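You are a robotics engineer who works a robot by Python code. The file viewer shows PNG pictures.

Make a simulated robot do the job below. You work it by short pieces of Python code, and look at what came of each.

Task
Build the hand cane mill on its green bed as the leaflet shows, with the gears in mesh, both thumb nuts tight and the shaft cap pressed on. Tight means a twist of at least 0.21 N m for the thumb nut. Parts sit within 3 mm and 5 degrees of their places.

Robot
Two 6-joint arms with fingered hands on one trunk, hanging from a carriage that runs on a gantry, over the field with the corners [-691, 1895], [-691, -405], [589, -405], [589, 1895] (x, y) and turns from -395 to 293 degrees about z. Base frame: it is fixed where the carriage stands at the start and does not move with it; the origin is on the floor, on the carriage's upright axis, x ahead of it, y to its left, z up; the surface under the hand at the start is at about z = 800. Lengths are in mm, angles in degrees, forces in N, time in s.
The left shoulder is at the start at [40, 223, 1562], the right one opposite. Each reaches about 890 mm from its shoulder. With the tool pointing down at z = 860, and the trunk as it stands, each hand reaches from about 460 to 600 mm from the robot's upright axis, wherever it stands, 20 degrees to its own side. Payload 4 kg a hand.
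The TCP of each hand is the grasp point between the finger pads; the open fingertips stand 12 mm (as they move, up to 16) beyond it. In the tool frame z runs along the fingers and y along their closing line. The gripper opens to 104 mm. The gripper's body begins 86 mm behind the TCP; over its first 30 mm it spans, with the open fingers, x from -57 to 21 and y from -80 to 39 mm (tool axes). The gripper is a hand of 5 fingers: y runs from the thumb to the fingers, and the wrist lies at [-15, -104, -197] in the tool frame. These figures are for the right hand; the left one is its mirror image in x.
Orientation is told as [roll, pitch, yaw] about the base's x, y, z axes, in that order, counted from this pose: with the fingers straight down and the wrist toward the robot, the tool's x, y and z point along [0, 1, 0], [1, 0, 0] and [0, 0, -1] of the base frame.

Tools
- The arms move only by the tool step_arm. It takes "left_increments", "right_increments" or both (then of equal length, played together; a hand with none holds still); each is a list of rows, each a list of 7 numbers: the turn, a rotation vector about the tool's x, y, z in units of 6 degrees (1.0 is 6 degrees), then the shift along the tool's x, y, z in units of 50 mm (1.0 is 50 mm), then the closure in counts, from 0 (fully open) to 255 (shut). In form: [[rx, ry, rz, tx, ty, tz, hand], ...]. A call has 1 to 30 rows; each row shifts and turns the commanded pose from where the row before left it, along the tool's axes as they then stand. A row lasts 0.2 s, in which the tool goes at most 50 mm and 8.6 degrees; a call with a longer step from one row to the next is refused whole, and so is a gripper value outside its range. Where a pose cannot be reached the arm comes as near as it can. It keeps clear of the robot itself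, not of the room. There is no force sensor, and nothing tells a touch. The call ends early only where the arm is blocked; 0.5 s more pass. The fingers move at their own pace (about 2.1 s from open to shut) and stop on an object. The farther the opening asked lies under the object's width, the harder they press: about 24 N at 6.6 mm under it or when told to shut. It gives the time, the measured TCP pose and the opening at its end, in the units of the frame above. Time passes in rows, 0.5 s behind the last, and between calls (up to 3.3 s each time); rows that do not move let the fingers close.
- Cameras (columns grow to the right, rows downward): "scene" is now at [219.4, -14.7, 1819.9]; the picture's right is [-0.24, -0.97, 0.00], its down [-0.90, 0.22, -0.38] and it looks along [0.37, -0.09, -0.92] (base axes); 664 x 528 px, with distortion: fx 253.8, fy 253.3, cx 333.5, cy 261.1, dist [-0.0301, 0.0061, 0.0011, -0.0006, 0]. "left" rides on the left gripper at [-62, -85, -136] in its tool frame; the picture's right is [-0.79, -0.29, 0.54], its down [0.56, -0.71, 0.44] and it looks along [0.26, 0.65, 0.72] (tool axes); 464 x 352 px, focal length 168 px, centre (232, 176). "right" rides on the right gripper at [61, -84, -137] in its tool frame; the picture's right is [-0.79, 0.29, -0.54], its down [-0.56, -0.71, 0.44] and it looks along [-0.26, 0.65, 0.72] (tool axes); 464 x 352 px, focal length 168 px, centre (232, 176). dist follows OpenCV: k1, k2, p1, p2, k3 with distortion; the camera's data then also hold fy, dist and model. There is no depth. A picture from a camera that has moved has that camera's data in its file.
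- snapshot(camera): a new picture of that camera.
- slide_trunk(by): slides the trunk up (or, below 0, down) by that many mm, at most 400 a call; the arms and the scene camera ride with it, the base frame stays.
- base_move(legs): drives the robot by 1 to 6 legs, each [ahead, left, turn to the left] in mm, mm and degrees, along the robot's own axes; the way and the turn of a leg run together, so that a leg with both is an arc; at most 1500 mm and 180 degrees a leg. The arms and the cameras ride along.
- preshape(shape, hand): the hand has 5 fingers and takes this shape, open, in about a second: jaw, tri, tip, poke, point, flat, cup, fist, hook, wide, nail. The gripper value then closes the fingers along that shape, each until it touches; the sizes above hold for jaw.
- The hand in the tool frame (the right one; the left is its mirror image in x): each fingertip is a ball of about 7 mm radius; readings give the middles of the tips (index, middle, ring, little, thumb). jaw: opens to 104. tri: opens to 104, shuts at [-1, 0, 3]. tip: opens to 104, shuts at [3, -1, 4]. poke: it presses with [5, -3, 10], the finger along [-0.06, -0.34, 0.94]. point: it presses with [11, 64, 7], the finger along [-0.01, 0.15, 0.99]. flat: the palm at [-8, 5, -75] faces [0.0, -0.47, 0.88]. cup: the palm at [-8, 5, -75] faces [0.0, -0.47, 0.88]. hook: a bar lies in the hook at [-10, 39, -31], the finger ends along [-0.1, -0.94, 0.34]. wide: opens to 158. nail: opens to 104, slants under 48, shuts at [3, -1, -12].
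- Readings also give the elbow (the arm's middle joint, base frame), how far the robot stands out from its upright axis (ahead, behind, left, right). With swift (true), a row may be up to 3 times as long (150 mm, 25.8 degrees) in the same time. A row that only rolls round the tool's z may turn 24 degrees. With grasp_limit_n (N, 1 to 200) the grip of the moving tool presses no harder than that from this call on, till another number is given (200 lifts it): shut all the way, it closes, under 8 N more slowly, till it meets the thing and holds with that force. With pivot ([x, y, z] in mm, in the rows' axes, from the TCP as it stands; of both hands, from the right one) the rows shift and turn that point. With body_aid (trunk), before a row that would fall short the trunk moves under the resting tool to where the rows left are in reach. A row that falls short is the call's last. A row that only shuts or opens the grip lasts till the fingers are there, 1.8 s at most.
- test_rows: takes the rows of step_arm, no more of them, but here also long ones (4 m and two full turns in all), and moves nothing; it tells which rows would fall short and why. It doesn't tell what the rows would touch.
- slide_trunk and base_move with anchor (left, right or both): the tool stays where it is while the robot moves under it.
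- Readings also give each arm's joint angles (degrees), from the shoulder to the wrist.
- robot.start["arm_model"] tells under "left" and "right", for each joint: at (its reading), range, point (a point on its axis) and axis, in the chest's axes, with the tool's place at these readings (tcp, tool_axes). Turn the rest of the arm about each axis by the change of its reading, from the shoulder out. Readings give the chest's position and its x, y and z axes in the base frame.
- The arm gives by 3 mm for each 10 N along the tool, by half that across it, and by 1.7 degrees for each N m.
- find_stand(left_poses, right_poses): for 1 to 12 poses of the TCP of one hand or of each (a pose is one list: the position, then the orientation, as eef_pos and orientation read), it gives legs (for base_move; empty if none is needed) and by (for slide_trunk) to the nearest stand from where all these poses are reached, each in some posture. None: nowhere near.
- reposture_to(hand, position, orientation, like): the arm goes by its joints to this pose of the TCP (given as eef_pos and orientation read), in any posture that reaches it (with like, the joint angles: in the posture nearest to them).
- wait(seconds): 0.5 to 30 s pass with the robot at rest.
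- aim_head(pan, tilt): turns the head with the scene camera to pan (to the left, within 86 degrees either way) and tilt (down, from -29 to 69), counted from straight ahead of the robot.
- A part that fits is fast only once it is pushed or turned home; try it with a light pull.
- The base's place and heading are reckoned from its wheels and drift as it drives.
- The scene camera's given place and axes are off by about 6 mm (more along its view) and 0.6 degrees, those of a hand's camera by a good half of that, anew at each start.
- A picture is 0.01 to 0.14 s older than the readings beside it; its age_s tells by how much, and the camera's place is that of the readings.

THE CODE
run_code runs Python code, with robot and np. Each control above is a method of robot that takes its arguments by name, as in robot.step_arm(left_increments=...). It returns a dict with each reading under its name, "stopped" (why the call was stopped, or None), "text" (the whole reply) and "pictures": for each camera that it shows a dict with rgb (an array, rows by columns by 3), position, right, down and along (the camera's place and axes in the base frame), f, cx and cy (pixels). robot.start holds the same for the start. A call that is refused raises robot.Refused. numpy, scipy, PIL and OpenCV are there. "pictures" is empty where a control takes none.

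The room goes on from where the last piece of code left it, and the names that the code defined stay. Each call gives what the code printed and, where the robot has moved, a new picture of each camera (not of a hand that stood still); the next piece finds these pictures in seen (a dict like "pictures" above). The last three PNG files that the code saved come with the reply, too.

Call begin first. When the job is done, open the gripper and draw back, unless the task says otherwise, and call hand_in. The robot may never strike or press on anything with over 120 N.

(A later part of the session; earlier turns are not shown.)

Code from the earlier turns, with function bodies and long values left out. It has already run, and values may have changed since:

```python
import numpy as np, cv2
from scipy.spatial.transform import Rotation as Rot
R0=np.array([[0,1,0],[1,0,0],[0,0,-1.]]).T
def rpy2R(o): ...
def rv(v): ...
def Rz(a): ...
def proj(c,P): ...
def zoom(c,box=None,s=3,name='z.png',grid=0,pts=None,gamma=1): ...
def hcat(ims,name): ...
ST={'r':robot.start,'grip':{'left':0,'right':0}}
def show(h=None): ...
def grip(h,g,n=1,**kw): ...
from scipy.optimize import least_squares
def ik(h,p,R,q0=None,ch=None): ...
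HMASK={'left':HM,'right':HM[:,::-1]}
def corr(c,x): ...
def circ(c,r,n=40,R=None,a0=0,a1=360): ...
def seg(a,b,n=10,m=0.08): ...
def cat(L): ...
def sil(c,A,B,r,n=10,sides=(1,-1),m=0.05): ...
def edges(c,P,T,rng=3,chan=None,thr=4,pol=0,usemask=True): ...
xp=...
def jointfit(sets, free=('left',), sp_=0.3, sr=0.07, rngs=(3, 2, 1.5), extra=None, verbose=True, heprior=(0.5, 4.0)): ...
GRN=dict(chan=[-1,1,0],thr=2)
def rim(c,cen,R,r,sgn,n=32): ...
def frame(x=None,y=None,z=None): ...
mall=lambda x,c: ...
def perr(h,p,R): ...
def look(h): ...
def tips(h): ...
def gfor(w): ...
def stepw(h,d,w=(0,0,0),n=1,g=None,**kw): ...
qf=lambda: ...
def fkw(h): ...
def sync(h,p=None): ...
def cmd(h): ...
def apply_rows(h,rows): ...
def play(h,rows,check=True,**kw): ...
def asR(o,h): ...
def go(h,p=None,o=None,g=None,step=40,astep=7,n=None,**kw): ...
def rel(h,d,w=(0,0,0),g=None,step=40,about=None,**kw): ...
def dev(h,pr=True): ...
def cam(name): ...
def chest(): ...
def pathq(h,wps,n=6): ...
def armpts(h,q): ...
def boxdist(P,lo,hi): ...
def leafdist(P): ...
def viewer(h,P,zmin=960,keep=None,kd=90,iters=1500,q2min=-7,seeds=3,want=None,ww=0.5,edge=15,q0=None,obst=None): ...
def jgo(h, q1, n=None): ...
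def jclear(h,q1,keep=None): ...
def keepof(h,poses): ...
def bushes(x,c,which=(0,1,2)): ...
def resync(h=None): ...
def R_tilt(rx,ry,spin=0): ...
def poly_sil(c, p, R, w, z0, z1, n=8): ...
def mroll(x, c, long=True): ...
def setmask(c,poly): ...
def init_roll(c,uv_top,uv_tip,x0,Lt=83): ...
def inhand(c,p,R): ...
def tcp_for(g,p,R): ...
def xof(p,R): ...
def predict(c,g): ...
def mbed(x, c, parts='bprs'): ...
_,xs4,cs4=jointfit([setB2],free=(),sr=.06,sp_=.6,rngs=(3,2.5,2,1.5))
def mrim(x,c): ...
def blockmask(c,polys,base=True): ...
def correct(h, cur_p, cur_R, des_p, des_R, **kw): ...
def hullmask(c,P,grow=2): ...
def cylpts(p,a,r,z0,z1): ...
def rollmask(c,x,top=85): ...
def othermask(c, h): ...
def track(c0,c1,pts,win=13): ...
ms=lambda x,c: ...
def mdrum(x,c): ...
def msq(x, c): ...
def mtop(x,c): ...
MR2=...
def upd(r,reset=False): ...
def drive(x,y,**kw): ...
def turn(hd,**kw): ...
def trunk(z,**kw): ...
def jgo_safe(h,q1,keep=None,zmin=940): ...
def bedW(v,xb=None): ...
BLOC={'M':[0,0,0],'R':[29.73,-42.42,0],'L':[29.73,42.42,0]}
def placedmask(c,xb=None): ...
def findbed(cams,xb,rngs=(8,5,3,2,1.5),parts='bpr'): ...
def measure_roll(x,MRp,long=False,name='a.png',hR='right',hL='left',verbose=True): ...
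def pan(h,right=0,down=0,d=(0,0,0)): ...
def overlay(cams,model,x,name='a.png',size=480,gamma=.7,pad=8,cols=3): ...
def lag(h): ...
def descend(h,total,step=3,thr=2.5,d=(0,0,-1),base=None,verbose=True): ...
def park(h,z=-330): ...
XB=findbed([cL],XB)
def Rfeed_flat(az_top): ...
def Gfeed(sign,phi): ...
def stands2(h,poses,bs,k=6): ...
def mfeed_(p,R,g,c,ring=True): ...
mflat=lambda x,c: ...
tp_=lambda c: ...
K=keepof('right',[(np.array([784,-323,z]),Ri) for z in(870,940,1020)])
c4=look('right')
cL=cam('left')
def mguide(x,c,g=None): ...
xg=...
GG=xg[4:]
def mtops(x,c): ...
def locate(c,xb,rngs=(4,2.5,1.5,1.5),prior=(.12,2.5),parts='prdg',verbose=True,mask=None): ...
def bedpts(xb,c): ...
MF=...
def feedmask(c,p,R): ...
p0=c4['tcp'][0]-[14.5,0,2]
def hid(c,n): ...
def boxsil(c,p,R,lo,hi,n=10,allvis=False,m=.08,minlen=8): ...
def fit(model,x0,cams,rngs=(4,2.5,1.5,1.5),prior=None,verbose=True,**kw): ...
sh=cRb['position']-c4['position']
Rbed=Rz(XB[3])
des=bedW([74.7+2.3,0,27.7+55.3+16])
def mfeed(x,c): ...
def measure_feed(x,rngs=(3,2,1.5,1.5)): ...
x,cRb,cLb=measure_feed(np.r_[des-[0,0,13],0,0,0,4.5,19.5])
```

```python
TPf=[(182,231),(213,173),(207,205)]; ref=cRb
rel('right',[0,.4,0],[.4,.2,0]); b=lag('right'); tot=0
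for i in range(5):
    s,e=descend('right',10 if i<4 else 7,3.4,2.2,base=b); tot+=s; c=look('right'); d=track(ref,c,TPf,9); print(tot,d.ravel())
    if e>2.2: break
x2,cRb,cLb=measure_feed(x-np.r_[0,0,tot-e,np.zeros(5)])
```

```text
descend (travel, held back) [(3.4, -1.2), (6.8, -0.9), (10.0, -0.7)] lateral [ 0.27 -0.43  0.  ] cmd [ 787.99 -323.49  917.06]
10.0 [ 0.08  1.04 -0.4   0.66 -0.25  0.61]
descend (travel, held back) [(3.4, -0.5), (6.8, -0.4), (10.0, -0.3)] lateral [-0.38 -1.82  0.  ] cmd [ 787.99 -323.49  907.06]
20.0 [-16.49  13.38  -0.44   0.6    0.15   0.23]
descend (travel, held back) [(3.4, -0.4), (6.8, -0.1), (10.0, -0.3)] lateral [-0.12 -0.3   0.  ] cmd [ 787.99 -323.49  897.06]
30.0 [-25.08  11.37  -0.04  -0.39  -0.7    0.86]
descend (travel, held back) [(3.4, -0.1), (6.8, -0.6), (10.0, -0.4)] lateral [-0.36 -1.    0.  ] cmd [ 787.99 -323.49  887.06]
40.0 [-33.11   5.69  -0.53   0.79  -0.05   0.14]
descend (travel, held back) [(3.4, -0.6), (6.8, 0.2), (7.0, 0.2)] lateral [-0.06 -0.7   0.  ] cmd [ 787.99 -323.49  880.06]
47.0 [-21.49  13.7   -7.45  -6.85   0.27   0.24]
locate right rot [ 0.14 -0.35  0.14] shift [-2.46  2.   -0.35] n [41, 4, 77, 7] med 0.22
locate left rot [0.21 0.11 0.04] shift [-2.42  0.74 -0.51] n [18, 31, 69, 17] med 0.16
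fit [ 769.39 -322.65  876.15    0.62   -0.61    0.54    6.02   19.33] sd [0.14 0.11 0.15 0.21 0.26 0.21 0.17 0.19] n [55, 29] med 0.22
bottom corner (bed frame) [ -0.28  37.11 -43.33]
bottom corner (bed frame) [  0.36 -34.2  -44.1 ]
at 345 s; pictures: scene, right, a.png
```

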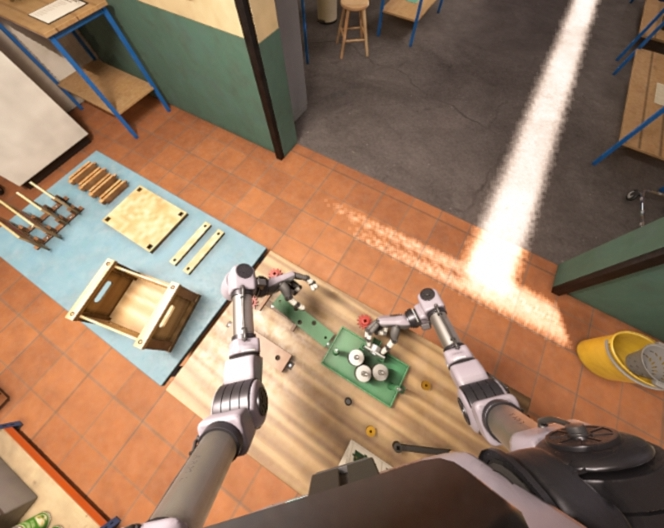

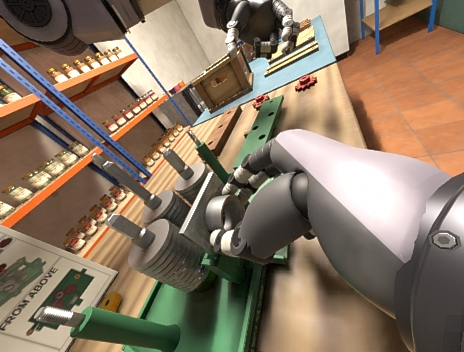

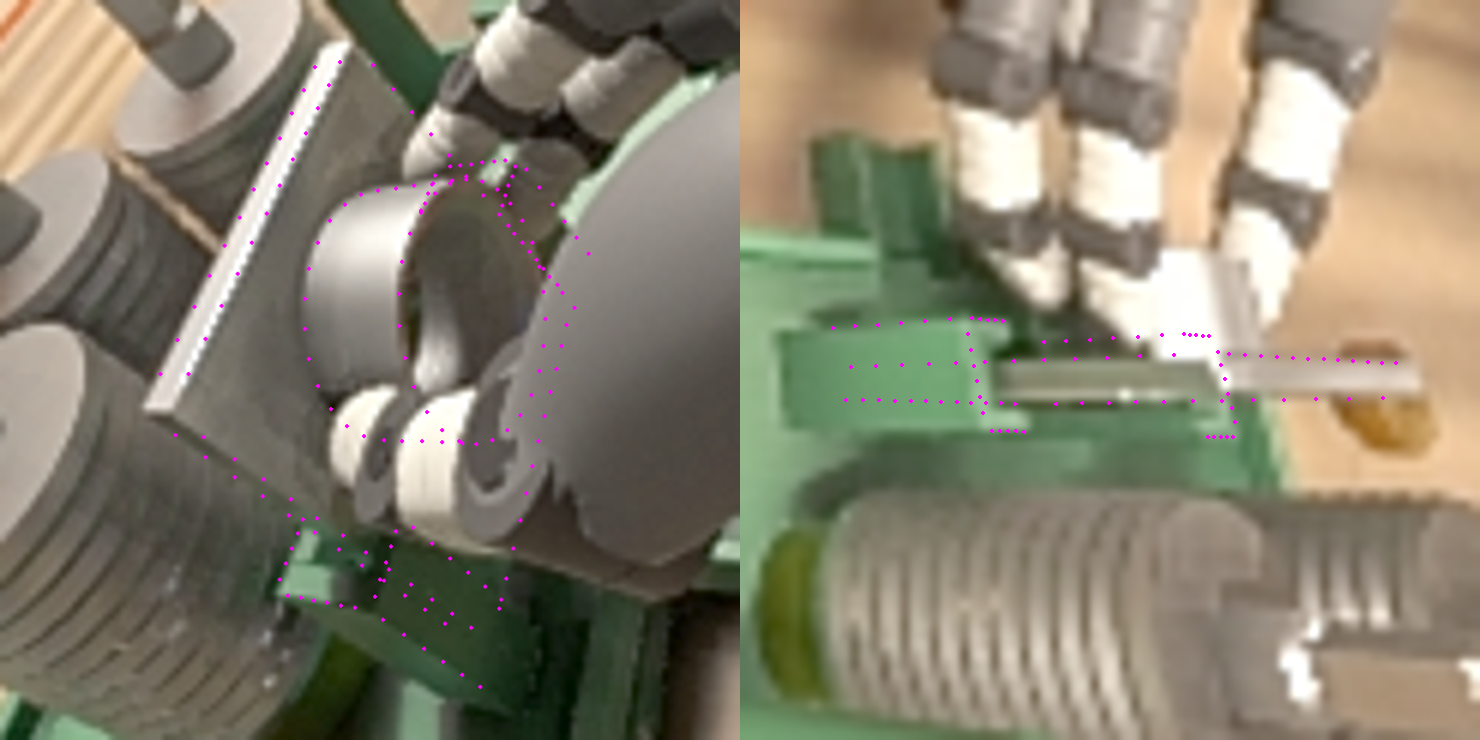

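```python
s,e=descend('right',14,2,2.2,base=b); print(ST['r']['right_fingertips'])
x3,cRb,cLb=measure_feed(x2-np.r_[0,0,s-e-1,np.zeros(5)])
```

```text
descend (travel, held back) [(2, -0.6), (4, -0.7), (6, -0.2), (8, -0.2), (10, 1.1), (12, 1.7), (14, 2.4)] lateral [0.89 0.57 0.  ] cmd [ 788.27 -323.58  866.16]
[[6.7, 22.0, 4.0], [-10.3, 23.4, 2.7], [-26.9, -4.2, -65.9], [-43.7, -7.5, -71.9], [2.1, -28.1, 3.1]]
locate right rot [ 0.07 -0.34  0.23] shift [-2.09  2.78 -0.42] n [45, 5, 75, 7] med 0.22
locate left rot [0.14 0.01 0.05] shift [-2.89 -0.34 -0.46] n [17, 34, 68, 12] med 0.18
fit [ 770.79 -321.74  867.77    0.09    0.36    0.17    6.38   19.23] sd [0.19 0.12 0.16 0.23 0.22 0.27 0.16 0.21] n [55, 17] med 0.23
bottom corner (bed frame) [  0.25  37.53 -51.99]
bottom corner (bed frame) [  0.42 -33.79 -52.11]
at 349 s; pictures: scene, right, a.png
```

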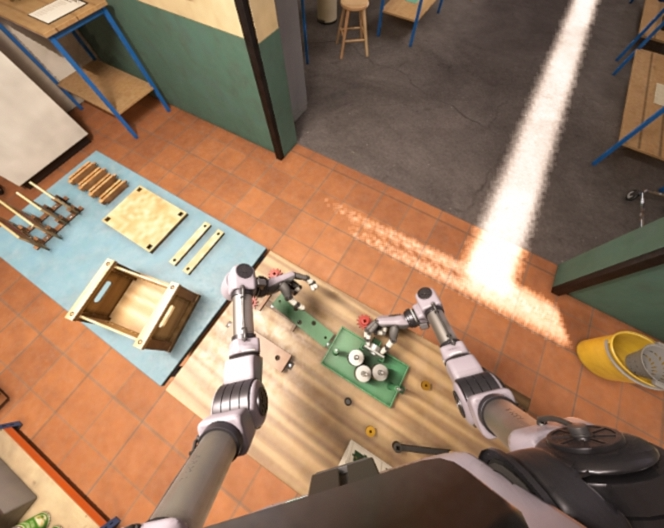

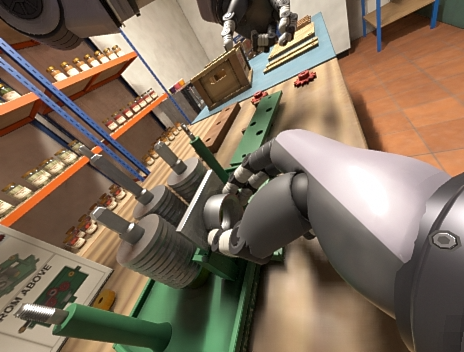

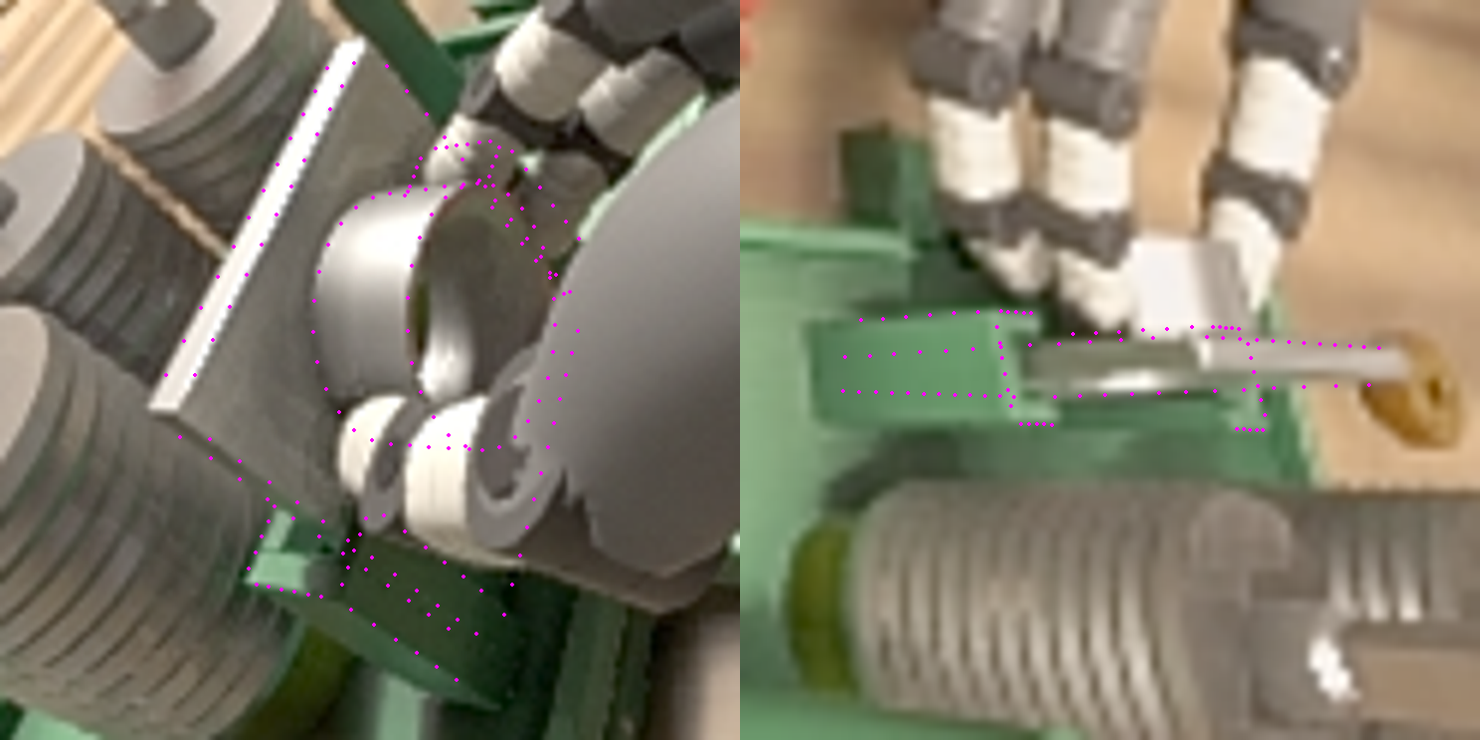

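```python
rel('right',[0,0,4]); grip('right',gfor(48),2,grasp_limit_n=200); print(ST['r']['right_width'])
rel('right',[18,0,4],step=5); p0,Ra=cmd('right'); go('right',p0-Ra[:,2]*40+[0,0,15],step=12); grip('right',70)
pan('right',0,12)
cR=look('right'); cL=cam('left')
cRb=locate(cR,XB,rngs=(6,4,3,2,1.5),prior=(.15,4),mask=HMASK['right']|feedmask(cR,x3[:3],np.eye(3)))
xx=fit(mfeed,np.r_[bedW([77,0,31]),0,0,0,4.5,19.5],[cRb],rngs=(3,2,1.5),prior=[1,3,3,3,2,2,.1,.1]); print(xx[:3]-XB[:3])
zoom(cRb,(90,150,290,330),6,'a.png',gamma=.7)
```

```text
47.9
locate right rot [-0.23 -0.23  0.18] shift [-3.5   1.76  0.31] n [56, 24, 76, 12] med 0.26
fit [ 773.14 -324.02  870.9    -2.7     2.35    2.06    4.6    19.59] sd [0.47 0.23 0.42 0.34 0.22 0.36 0.1  0.09] n [94] med 0.33
[80.92 -0.44 34.05]
at 356 s; pictures: scene, right, a.png
```

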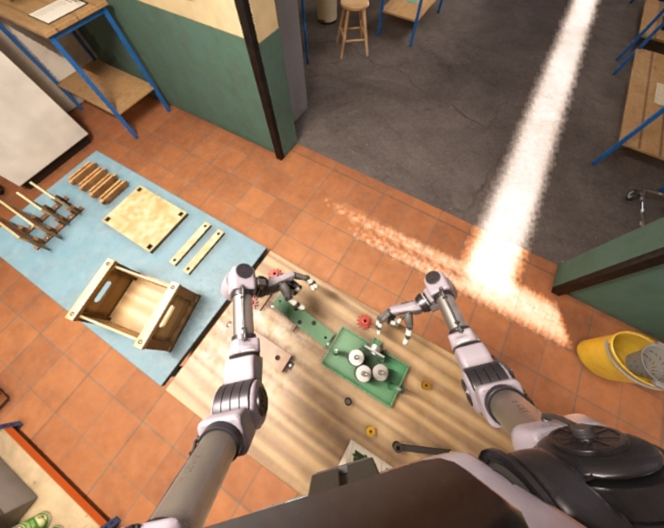

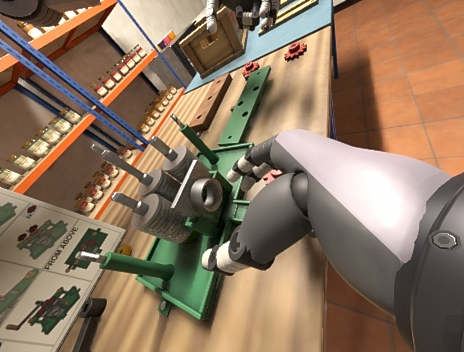

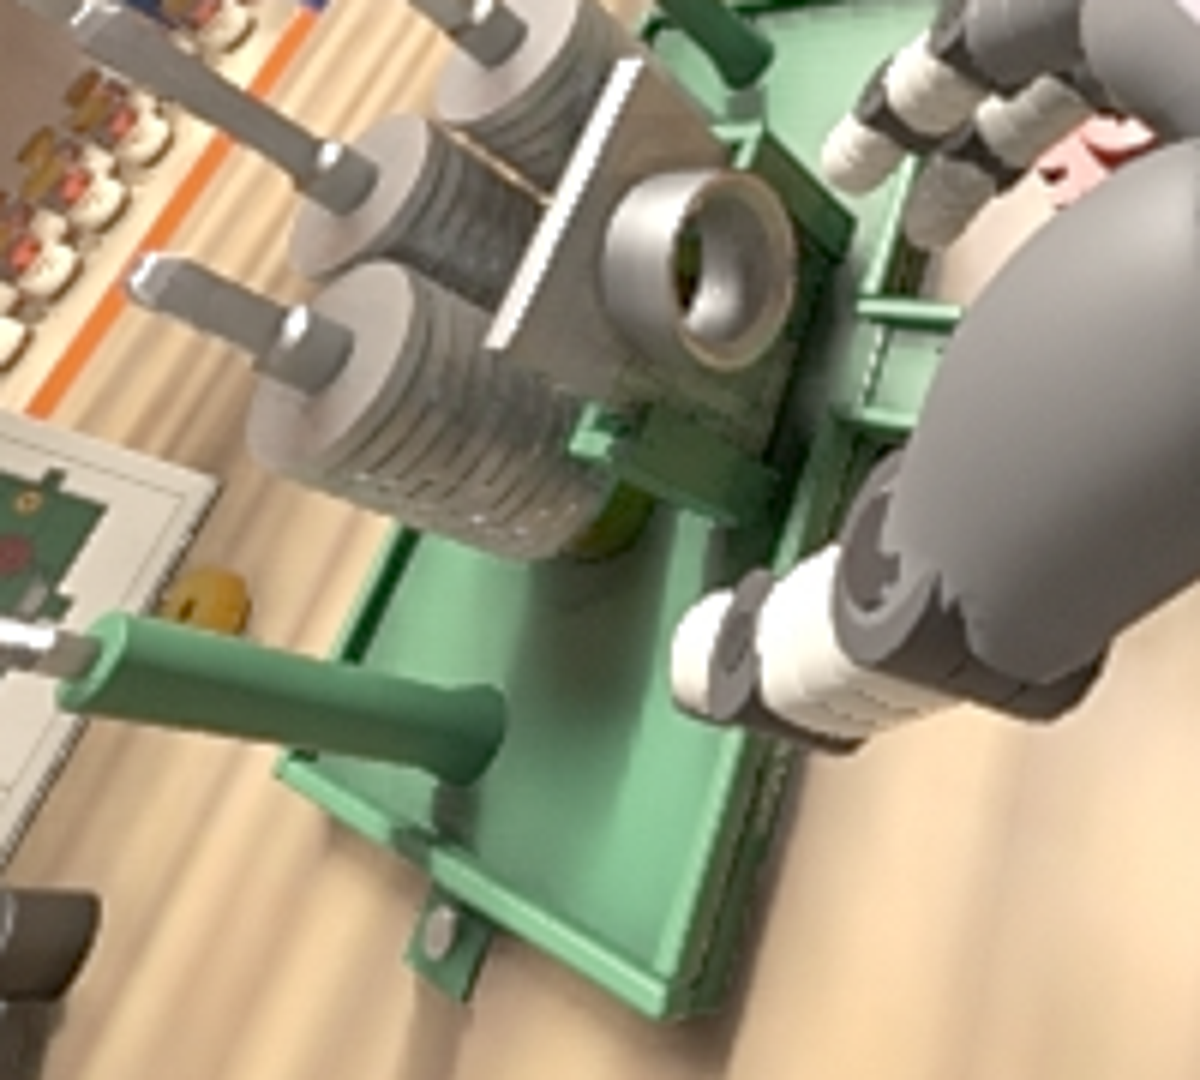

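```python
zoom(cL,(240,215,420,335),7,'a.png',gamma=.8)
rel('right',[20,-20,120]); rel('left',[0,40,130]); trunk(1560); park('right'); park('left')
drive(575,350); turn(-60); show()
```

```text
left [1117.7, 82.1, 1232.0] [0.1, 0.0, -60.8] w 70.3 tri q [11.9, 18.7, 0.0, 120.0, 17.0, -93.5, 8.9] elb [935.2, 400.4, 1248.1]
right [526.0, -252.3, 1230.5] [0.2, -0.1, -60.4] w 76.0 tri q [11.3, 19.4, 0.0, 119.9, 17.5, -92.6, 9.7] elb [349.5, 70.8, 1246.0]
base [575.9, 348.2, -60.7] chest [576.3, 351.8, 1559.6] t 374.6
at 375 s; pictures: scene, right, left, a.png
```

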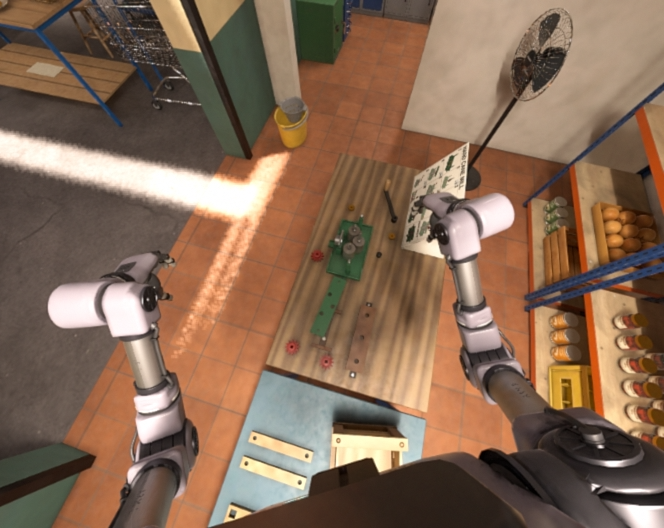

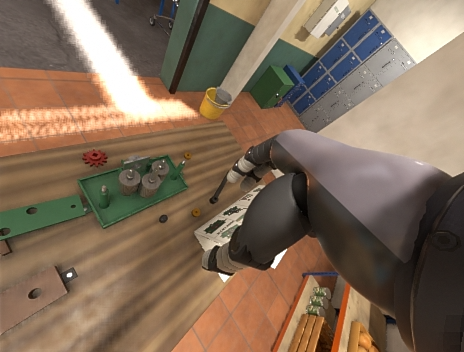

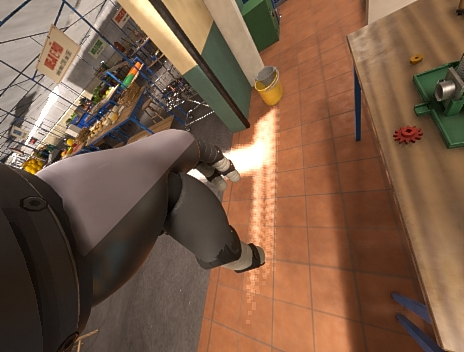

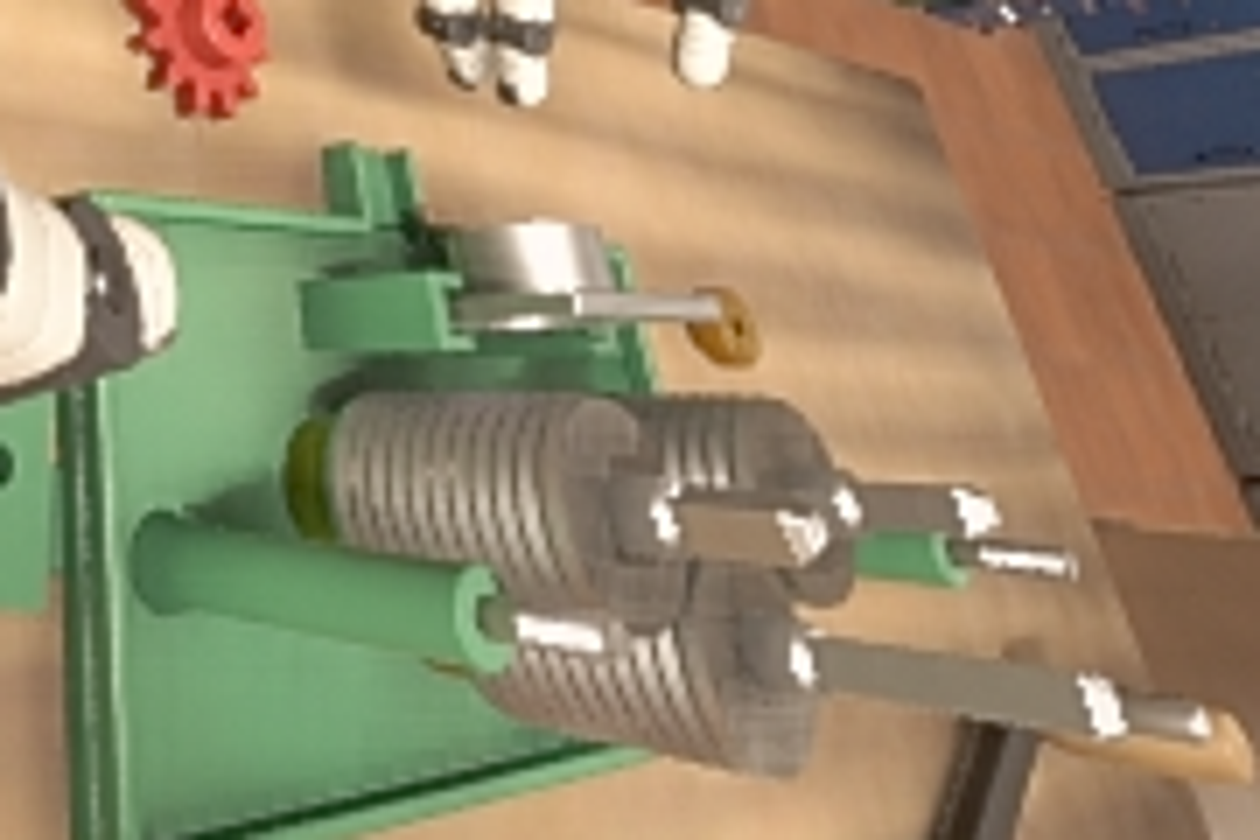

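```python
TV=[]
for p,o_ in [([760,-130,1050],[0,0,-20]),([744,-70,960],[0,0,-5])]:
    go('right',p,o_,step=30); TV.append(look('right'))
K=keepof('right',[(np.array([744,-50,z]),rpy2R([0,0,-5])) for z in(820,900,1000)])
vw=viewer('left',[[744,-175,810],[755,75,820],[744,-50,920]],zmin=870,keep=K,want=[-.8,0,-.55],ww=.8,edge=20)
PG=np.array([108.0,4.1,7.3,29.3,29.3,125.6])
def mplate(x,c,holes=True,t=None):
    p=np.array(x[:3]); R=Rot.from_euler('xyz',x[3:6],degrees=True).as_matrix(); t=x[6] if len(x)>6 else PT
    M=[boxsil(c,p,R,[-29.3,-125.6,-t],[29.3,125.6,0],16,minlen=20,m=.04)]
    if holes: M+=[circ(p+R@np.array(h),r,16,R) for h,r in [([0,107.7,0],4.1),([0,-107.7,0],4.1),([-14.9,0,0],7.3),([14.85,42.42,0],7.3),([14.85,-42.42,0],7.3)]]
    return cat(M)
xp=np.array([744,-50,819,2,0,-5.5,10]); overlay(TV,mplate,xp,size=700)
```

```text
Traceback (most recent call last):
  File "code99", line 4, in <module>
    go('right',p,o_,step=30); TV.append(look('right'))
    ~~^^^^^^^^^^^^^^^^^^^^^^
Short: right hand would fall short: row 8, 9, 10, 11 (row 8: the arm would meet the robot's body; short by 18.0 mm and 2.0 degrees; another posture of the arm reaches the last pose; with body_aid the robot looks for a place from which the rows are in reach)
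right fingertips at the last pose, as now bent (base frame): [[805.0, -136.0, 1046.0], [798.0, -155.0, 1046.0], [745.0, -152.0, 1105.0], [737.0, -166
at 375 s; pictures: scene
```

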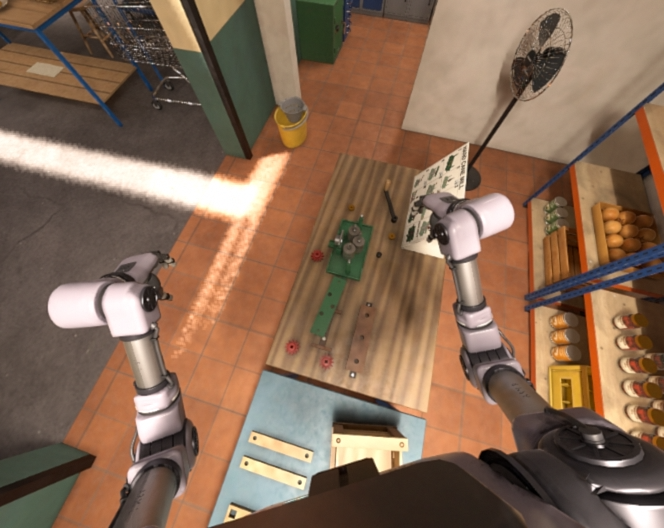

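```python
turn(-48); drive(583,385)
print(ik('right',[744,-50,817],rpy2R([0,0,-5.5])),ik('right',[744,-50,1080],rpy2R([0,0,-5.5])))
TV=[]
for p,o_ in [([735,-130,1050],[0,0,-15]),([744,-70,960],[0,0,-5])]:
    go('right',p,o_,step=30); TV.append(look('right'))
K=keepof('right',[(np.array([744,-50,z]),rpy2R([0,0,-5])) for z in(820,900,1000)])
vw=viewer('left',[[744,-175,810],[755,75,820],[744,-50,920]],zmin=870,keep=K,want=[-.8,0,-.55],ww=.8,edge=20)
def mplate(x,c,holes=True,t=None):
    p=np.array(x[:3]); R=Rot.from_euler('xyz',x[3:6],degrees=True).as_matrix(); t=x[6] if len(x)>6 else PT
    M=[boxsil(c,p,R,[-29.3,-125.6,-t],[29.3,125.6,0],16,minlen=20,m=.04)]
    if holes: M+=[circ(p+R@np.array(h),r,16,R) for h,r in [([0,107.7,0],4.1),([0,-107.7,0],4.1),([-14.9,0,0],7.3),([14.85,42.42,0],7.3),([14.85,-42.42,0],7.3)]]
    return cat(M)
xp=np.array([744,-50,819,2,0,-5.5,10]); overlay(TV,mplate,xp,size=700)
```

```text
(array([  9.56,  -2.13,   0.  ,  51.29,  37.21, -38.22, -67.78]), np.float64(4.024618424573428e-13)) (array([ -1.95,  -6.73,   0.  , 113.56,  18.27, -84.18, -41.76]), np.float64(1.7858141063552545e-13))
0.25 [ 34.  -7.  40.  13. -65.  35.] [1037.03   43.77  961.42] [-25.62  37.96 -27.12] cam [1060.52   34.99 1131.53]
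0.25 [ 45.  -7.  26.   6. -92.  80.] [1028.28   95.57 1000.88] [27.58 47.89 46.  ] cam [1120.83   21.66 1125.53]
0.25 [ 36.  -7.  33.  15. -76.  50.] [992.2   77.11 952.83] [-11.92  56.31  -6.74] cam [1062.07   36.04 1104.47]
at 382 s; pictures: scene, right, left, a.png
```

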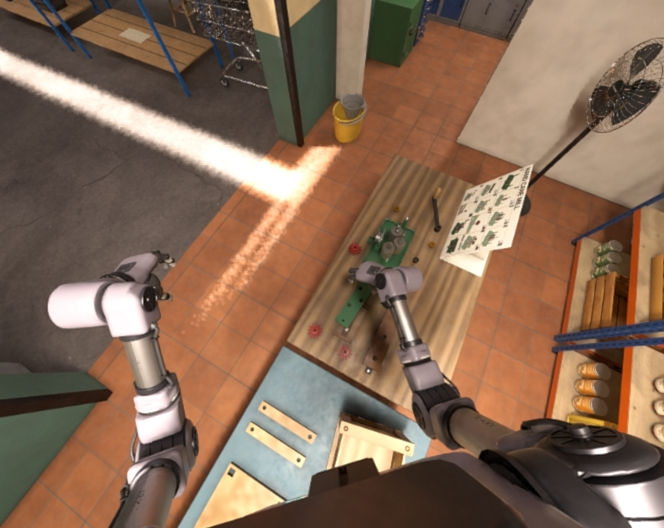

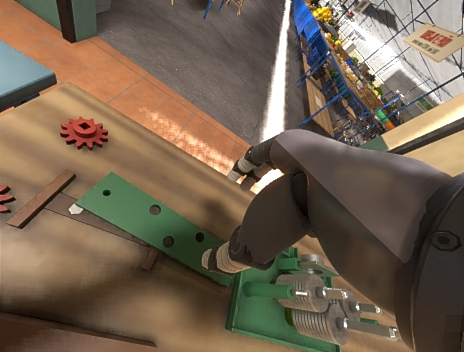

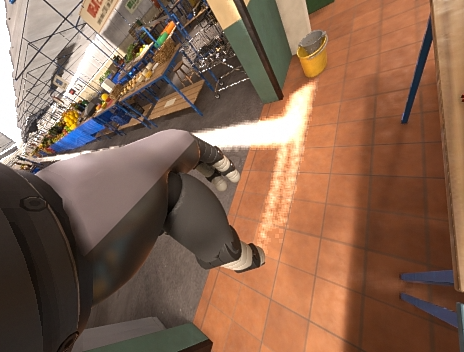

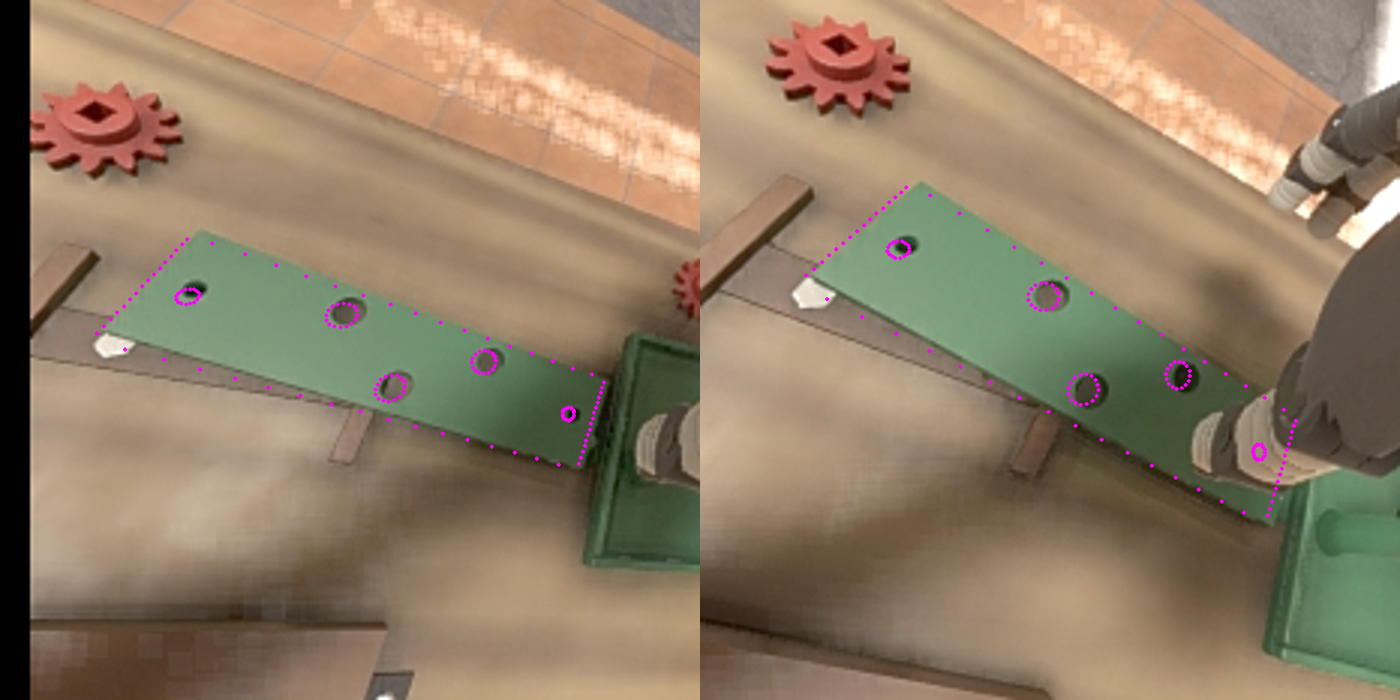

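```python
jgo_safe('left',vw[2][1],keepof('right',[cmd('right')]),zmin=865); cL=look('left'); cL['mask']=HMASK['left']|othermask(cL,'right')
xp=fit(mplate,[746,-52,821,1.5,0,-6,10],TV,rngs=(5,4,3,2,1.5),prior=[5,5,5,3,3,3,.5],**GRN)
_,xs6,cs6=jointfit([dict(cams=TV+[cL],items=[(mplate,xp,[5,5,5,3,3,3,3],GRN)])],free=(),sr=.1,sp_=1.2,rngs=(3,2,1.5,1.5))
xp=xs6[0][0]; print(xp); overlay(cs6[0],mplate,xp,size=560)
```

```text
min hand z, arm z, leaf(hand,arm), other, boxes [ 878.3  1093.64  650.24  807.47  168.06  286.32  292.43  441.06  782.09]
fit [744.73 -52.79 822.93   2.47   1.62  -6.14   8.69] sd [0.09 0.09 0.22 0.18 0.52 0.08 0.41] n [128, 88] med 0.24
med 0.17167280047418054
[[-0.04 -0.02 -0.   -0.13  0.9  -0.21]
 [ 0.01 -0.01 -0.02  0.26  0.12 -0.38]
 [ 0.04 -0.02  0.02 -0.92 -0.79 -0.23]]
[743.7  -53.03 822.86   2.94   0.33  -6.24   9.9 ]
at 387 s; pictures: scene, left, a.png
```

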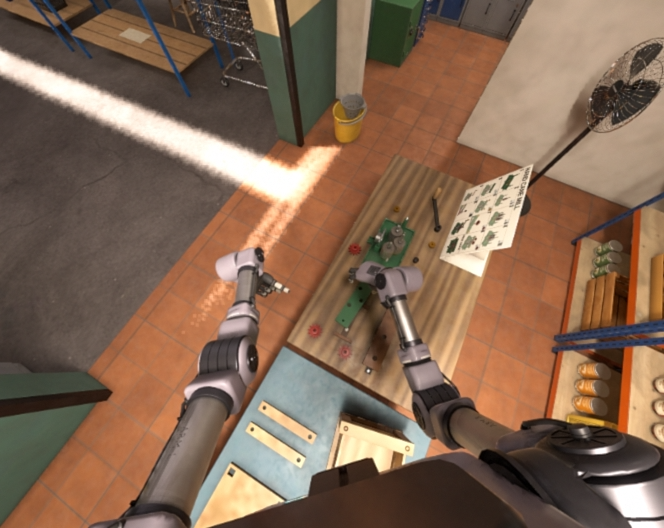

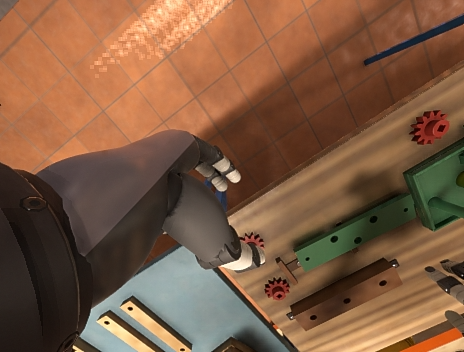

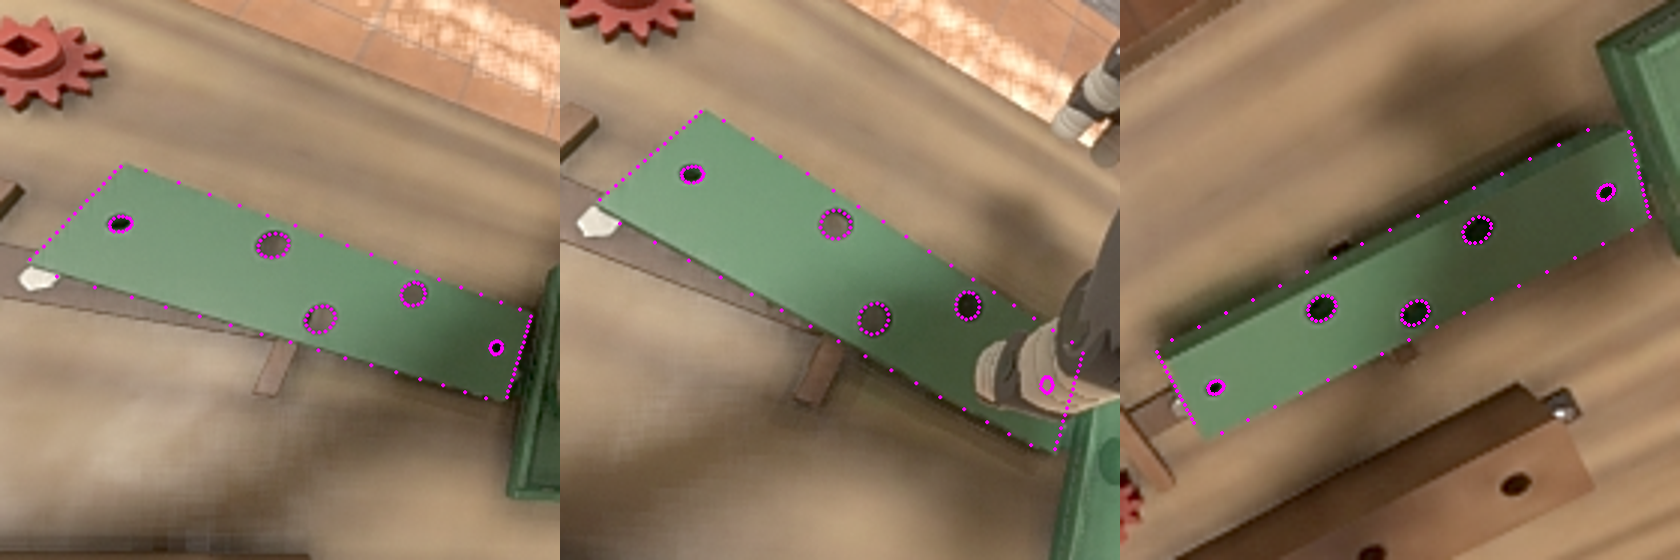

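```python
PT=10.; Rpl=Rot.from_euler('xyz',xp[3:6],degrees=True).as_matrix(); Rt=Rpl@R0
tg=xp[:3]+Rpl@[0.5,-.8,-1.8]
grip('right',gfor(76)); go('right',tg+[0,0,30],Rt,step=20); go('right',tg,Rt,step=6); dev('right')
cR=look('right'); cL=cam('left')
setmask(cR,MR2); y=fit(mplate,xp[:6],[cR],rngs=(3,2,1.5),prior=[3,3,1,1,1,1],**GRN); print('tcp in plate',Rpl.T@(cR['tcp'][0]-y[:3]))
u=proj(cL,tg)
hcat([zoom(cR,(150,140,290,290),5,None,pts=np.r_[mplate(y,cR)[0],tp_(cR)],gamma=.7),zoom(cL,(u[0]-35,u[1]-35,u[0]+45,u[1]+45),9,None,gamma=.6)],'a.png')
```

```text
cmd [744.11 -53.78 821.02] meas-cmd [ 0.99 -0.92  4.28] fk-cmd [ 0.34 -1.44  3.28] rot [-0.2   0.4  -0.16] w 77.4
fit [744.68 -51.94 824.95   2.09  -0.11  -6.74] sd [0.1  0.11 0.09 0.08 0.24 0.07] n [83] med 0.15
tcp in plate [ 1.43 -2.45 -0.49]
at 390 s; pictures: scene, right, a.png
```

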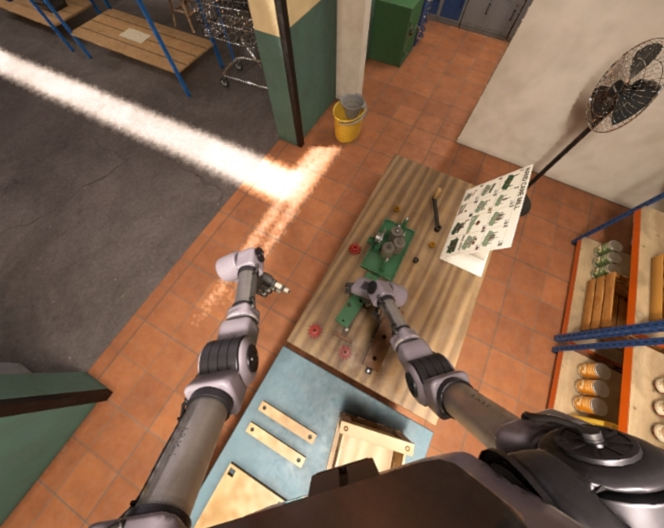

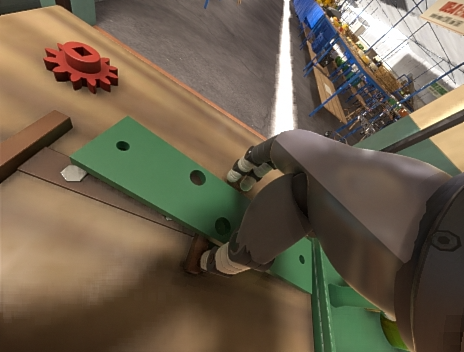

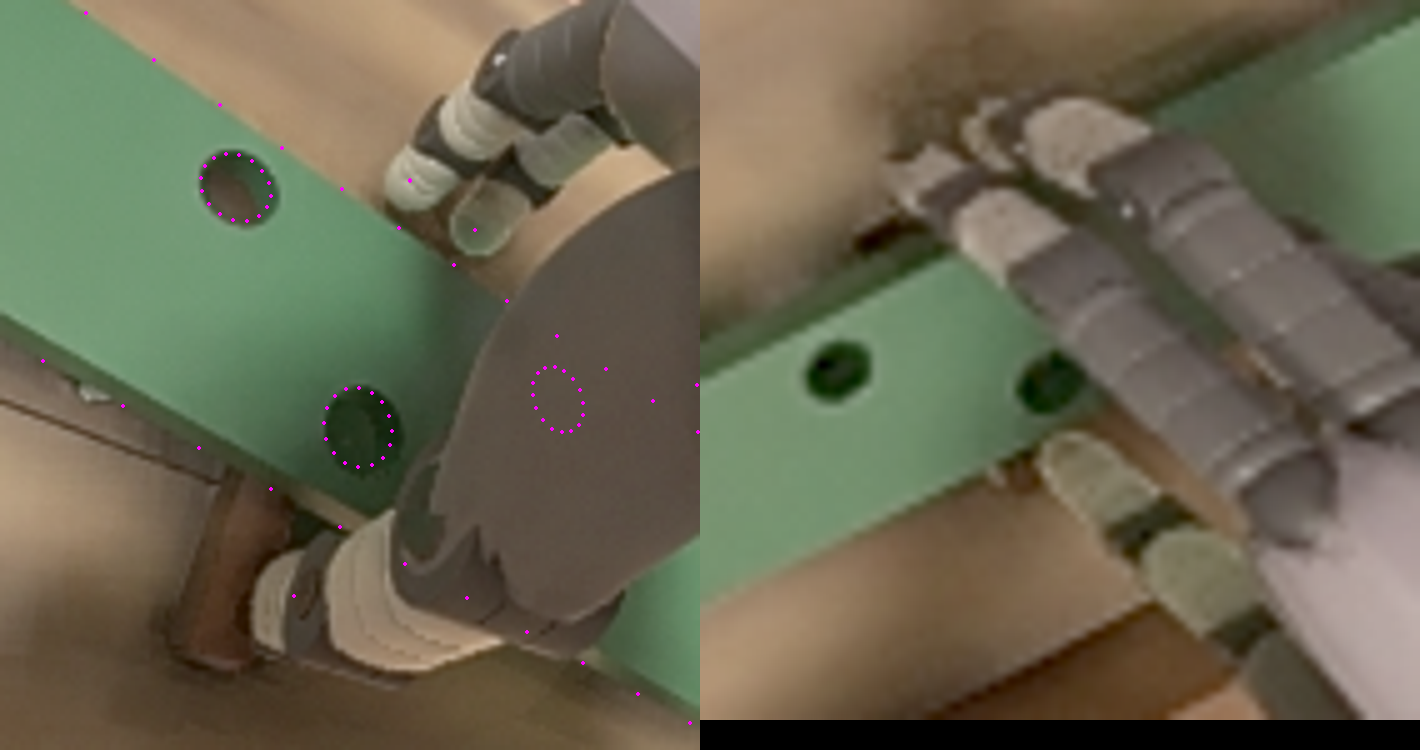

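```python
print(ST['r']['right_fingertips'])
for dz in (3,3,3):
    rel('right',[0,0,dz]); dev('right'); print(np.array(ST['r']['right_fingertips'])[[0,1,4]].ravel())
```

```text
[[10.1, 45.0, 3.8], [-10.2, 44.4, 3.9], [-26.0, -6.9, -54.3], [-41.6, -9.6, -62.1], [1.6, -46.6, 3.0]]
cmd [744.11 -53.78 824.02] meas-cmd [ 1.49 -0.12  0.78] fk-cmd [ 0.16 -0.4   1.19] rot [-0.21  0.3  -0.06] w 75.4
[ 10.1  45.    3.8 -10.2  44.4   3.9  -2.1 -44.9   3.2]
cmd [744.11 -53.78 827.02] meas-cmd [ 0.39 -1.12  0.78] fk-cmd [ 0.46 -1.47  1.78] rot [-0.22  0.2  -0.06] w 76.4
[ 10.1  45.    3.8 -10.2  44.4   3.9  -0.3 -46.6   2.4]
cmd [744.11 -53.78 830.02] meas-cmd [ 0.59 -2.22  2.28] fk-cmd [-0.51 -1.28  1.69] rot [-0.32  0.21 -0.06] w 76.6
[ 10.1  45.    3.8 -10.2  44.4   3.9  -0.3 -46.6   2.4]
at 392 s; pictures: scene, right
```

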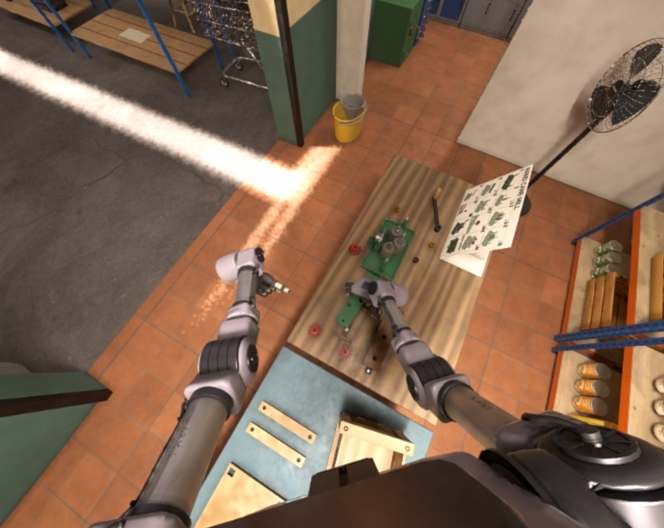

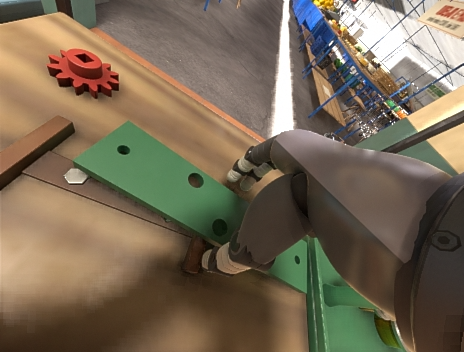

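```python
rel('right',Rpl@[-.8,-3.5,0]); b=lag('right'); s,e=descend('right',9.3,3.1,2.0,base=b); print(np.array(ST['r']['right_fingertips'])[[0,1,4]].ravel())
if e<2:
    grip('right',gfor(64)); grip('right',255,2); print(ST['r']['right_width'],ST['r']['right_fingertips']); dev('right')
    c1=look('right'); rel('right',[0,0,16],step=4); dev('right'); c2=look('right'); print(ST['r']['right_width'],ST['r']['right_fingertips']); cL=cam('left')
    hcat([zoom(c,(60,100,330,310),3,None,gamma=.7) for c in(c1,c2)],'a.png'); zoom(cL,(280,160,464,300),6,'b.png',gamma=.6)
```

```text
descend (travel, held back) [(3.1, -1.1), (6.2, -0.5), (9.3, -0.5)] lateral [-0.42 -0.08  0.  ] cmd [742.93 -57.17 820.55]
[ 10.1  45.    3.8 -10.2  44.4   3.9  -0.3 -46.6   2.4]
49.7 [[9.1, 32.6, 3.3], [-9.6, 32.8, 4.0], [-26.2, -7.6, -61.1], [-42.8, -10.3, -65.3], [-0.3, -34.3, 3.5]]
cmd [742.93 -57.17 820.55] meas-cmd [0.67 0.17 1.05] fk-cmd [-0.12 -1.47  1.92] rot [-0.23  0.1  -0.16] w 49.7
cmd [742.76 -56.91 836.46] meas-cmd [ 0.84 -1.09  1.24] fk-cmd [ 0.18 -1.34  1.66] rot [-0.23  0.19 -0.16] w 47.5
47.5 [[9.1, 32.6, 3.3], [-9.6, 32.8, 4.0], [-26.9, -5.2, -66.4], [-42.9, -6.9, -71.4], [-0.3, -34.3, 3.5]]
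at 400 s; pictures: scene, right, a.png, b.png
```

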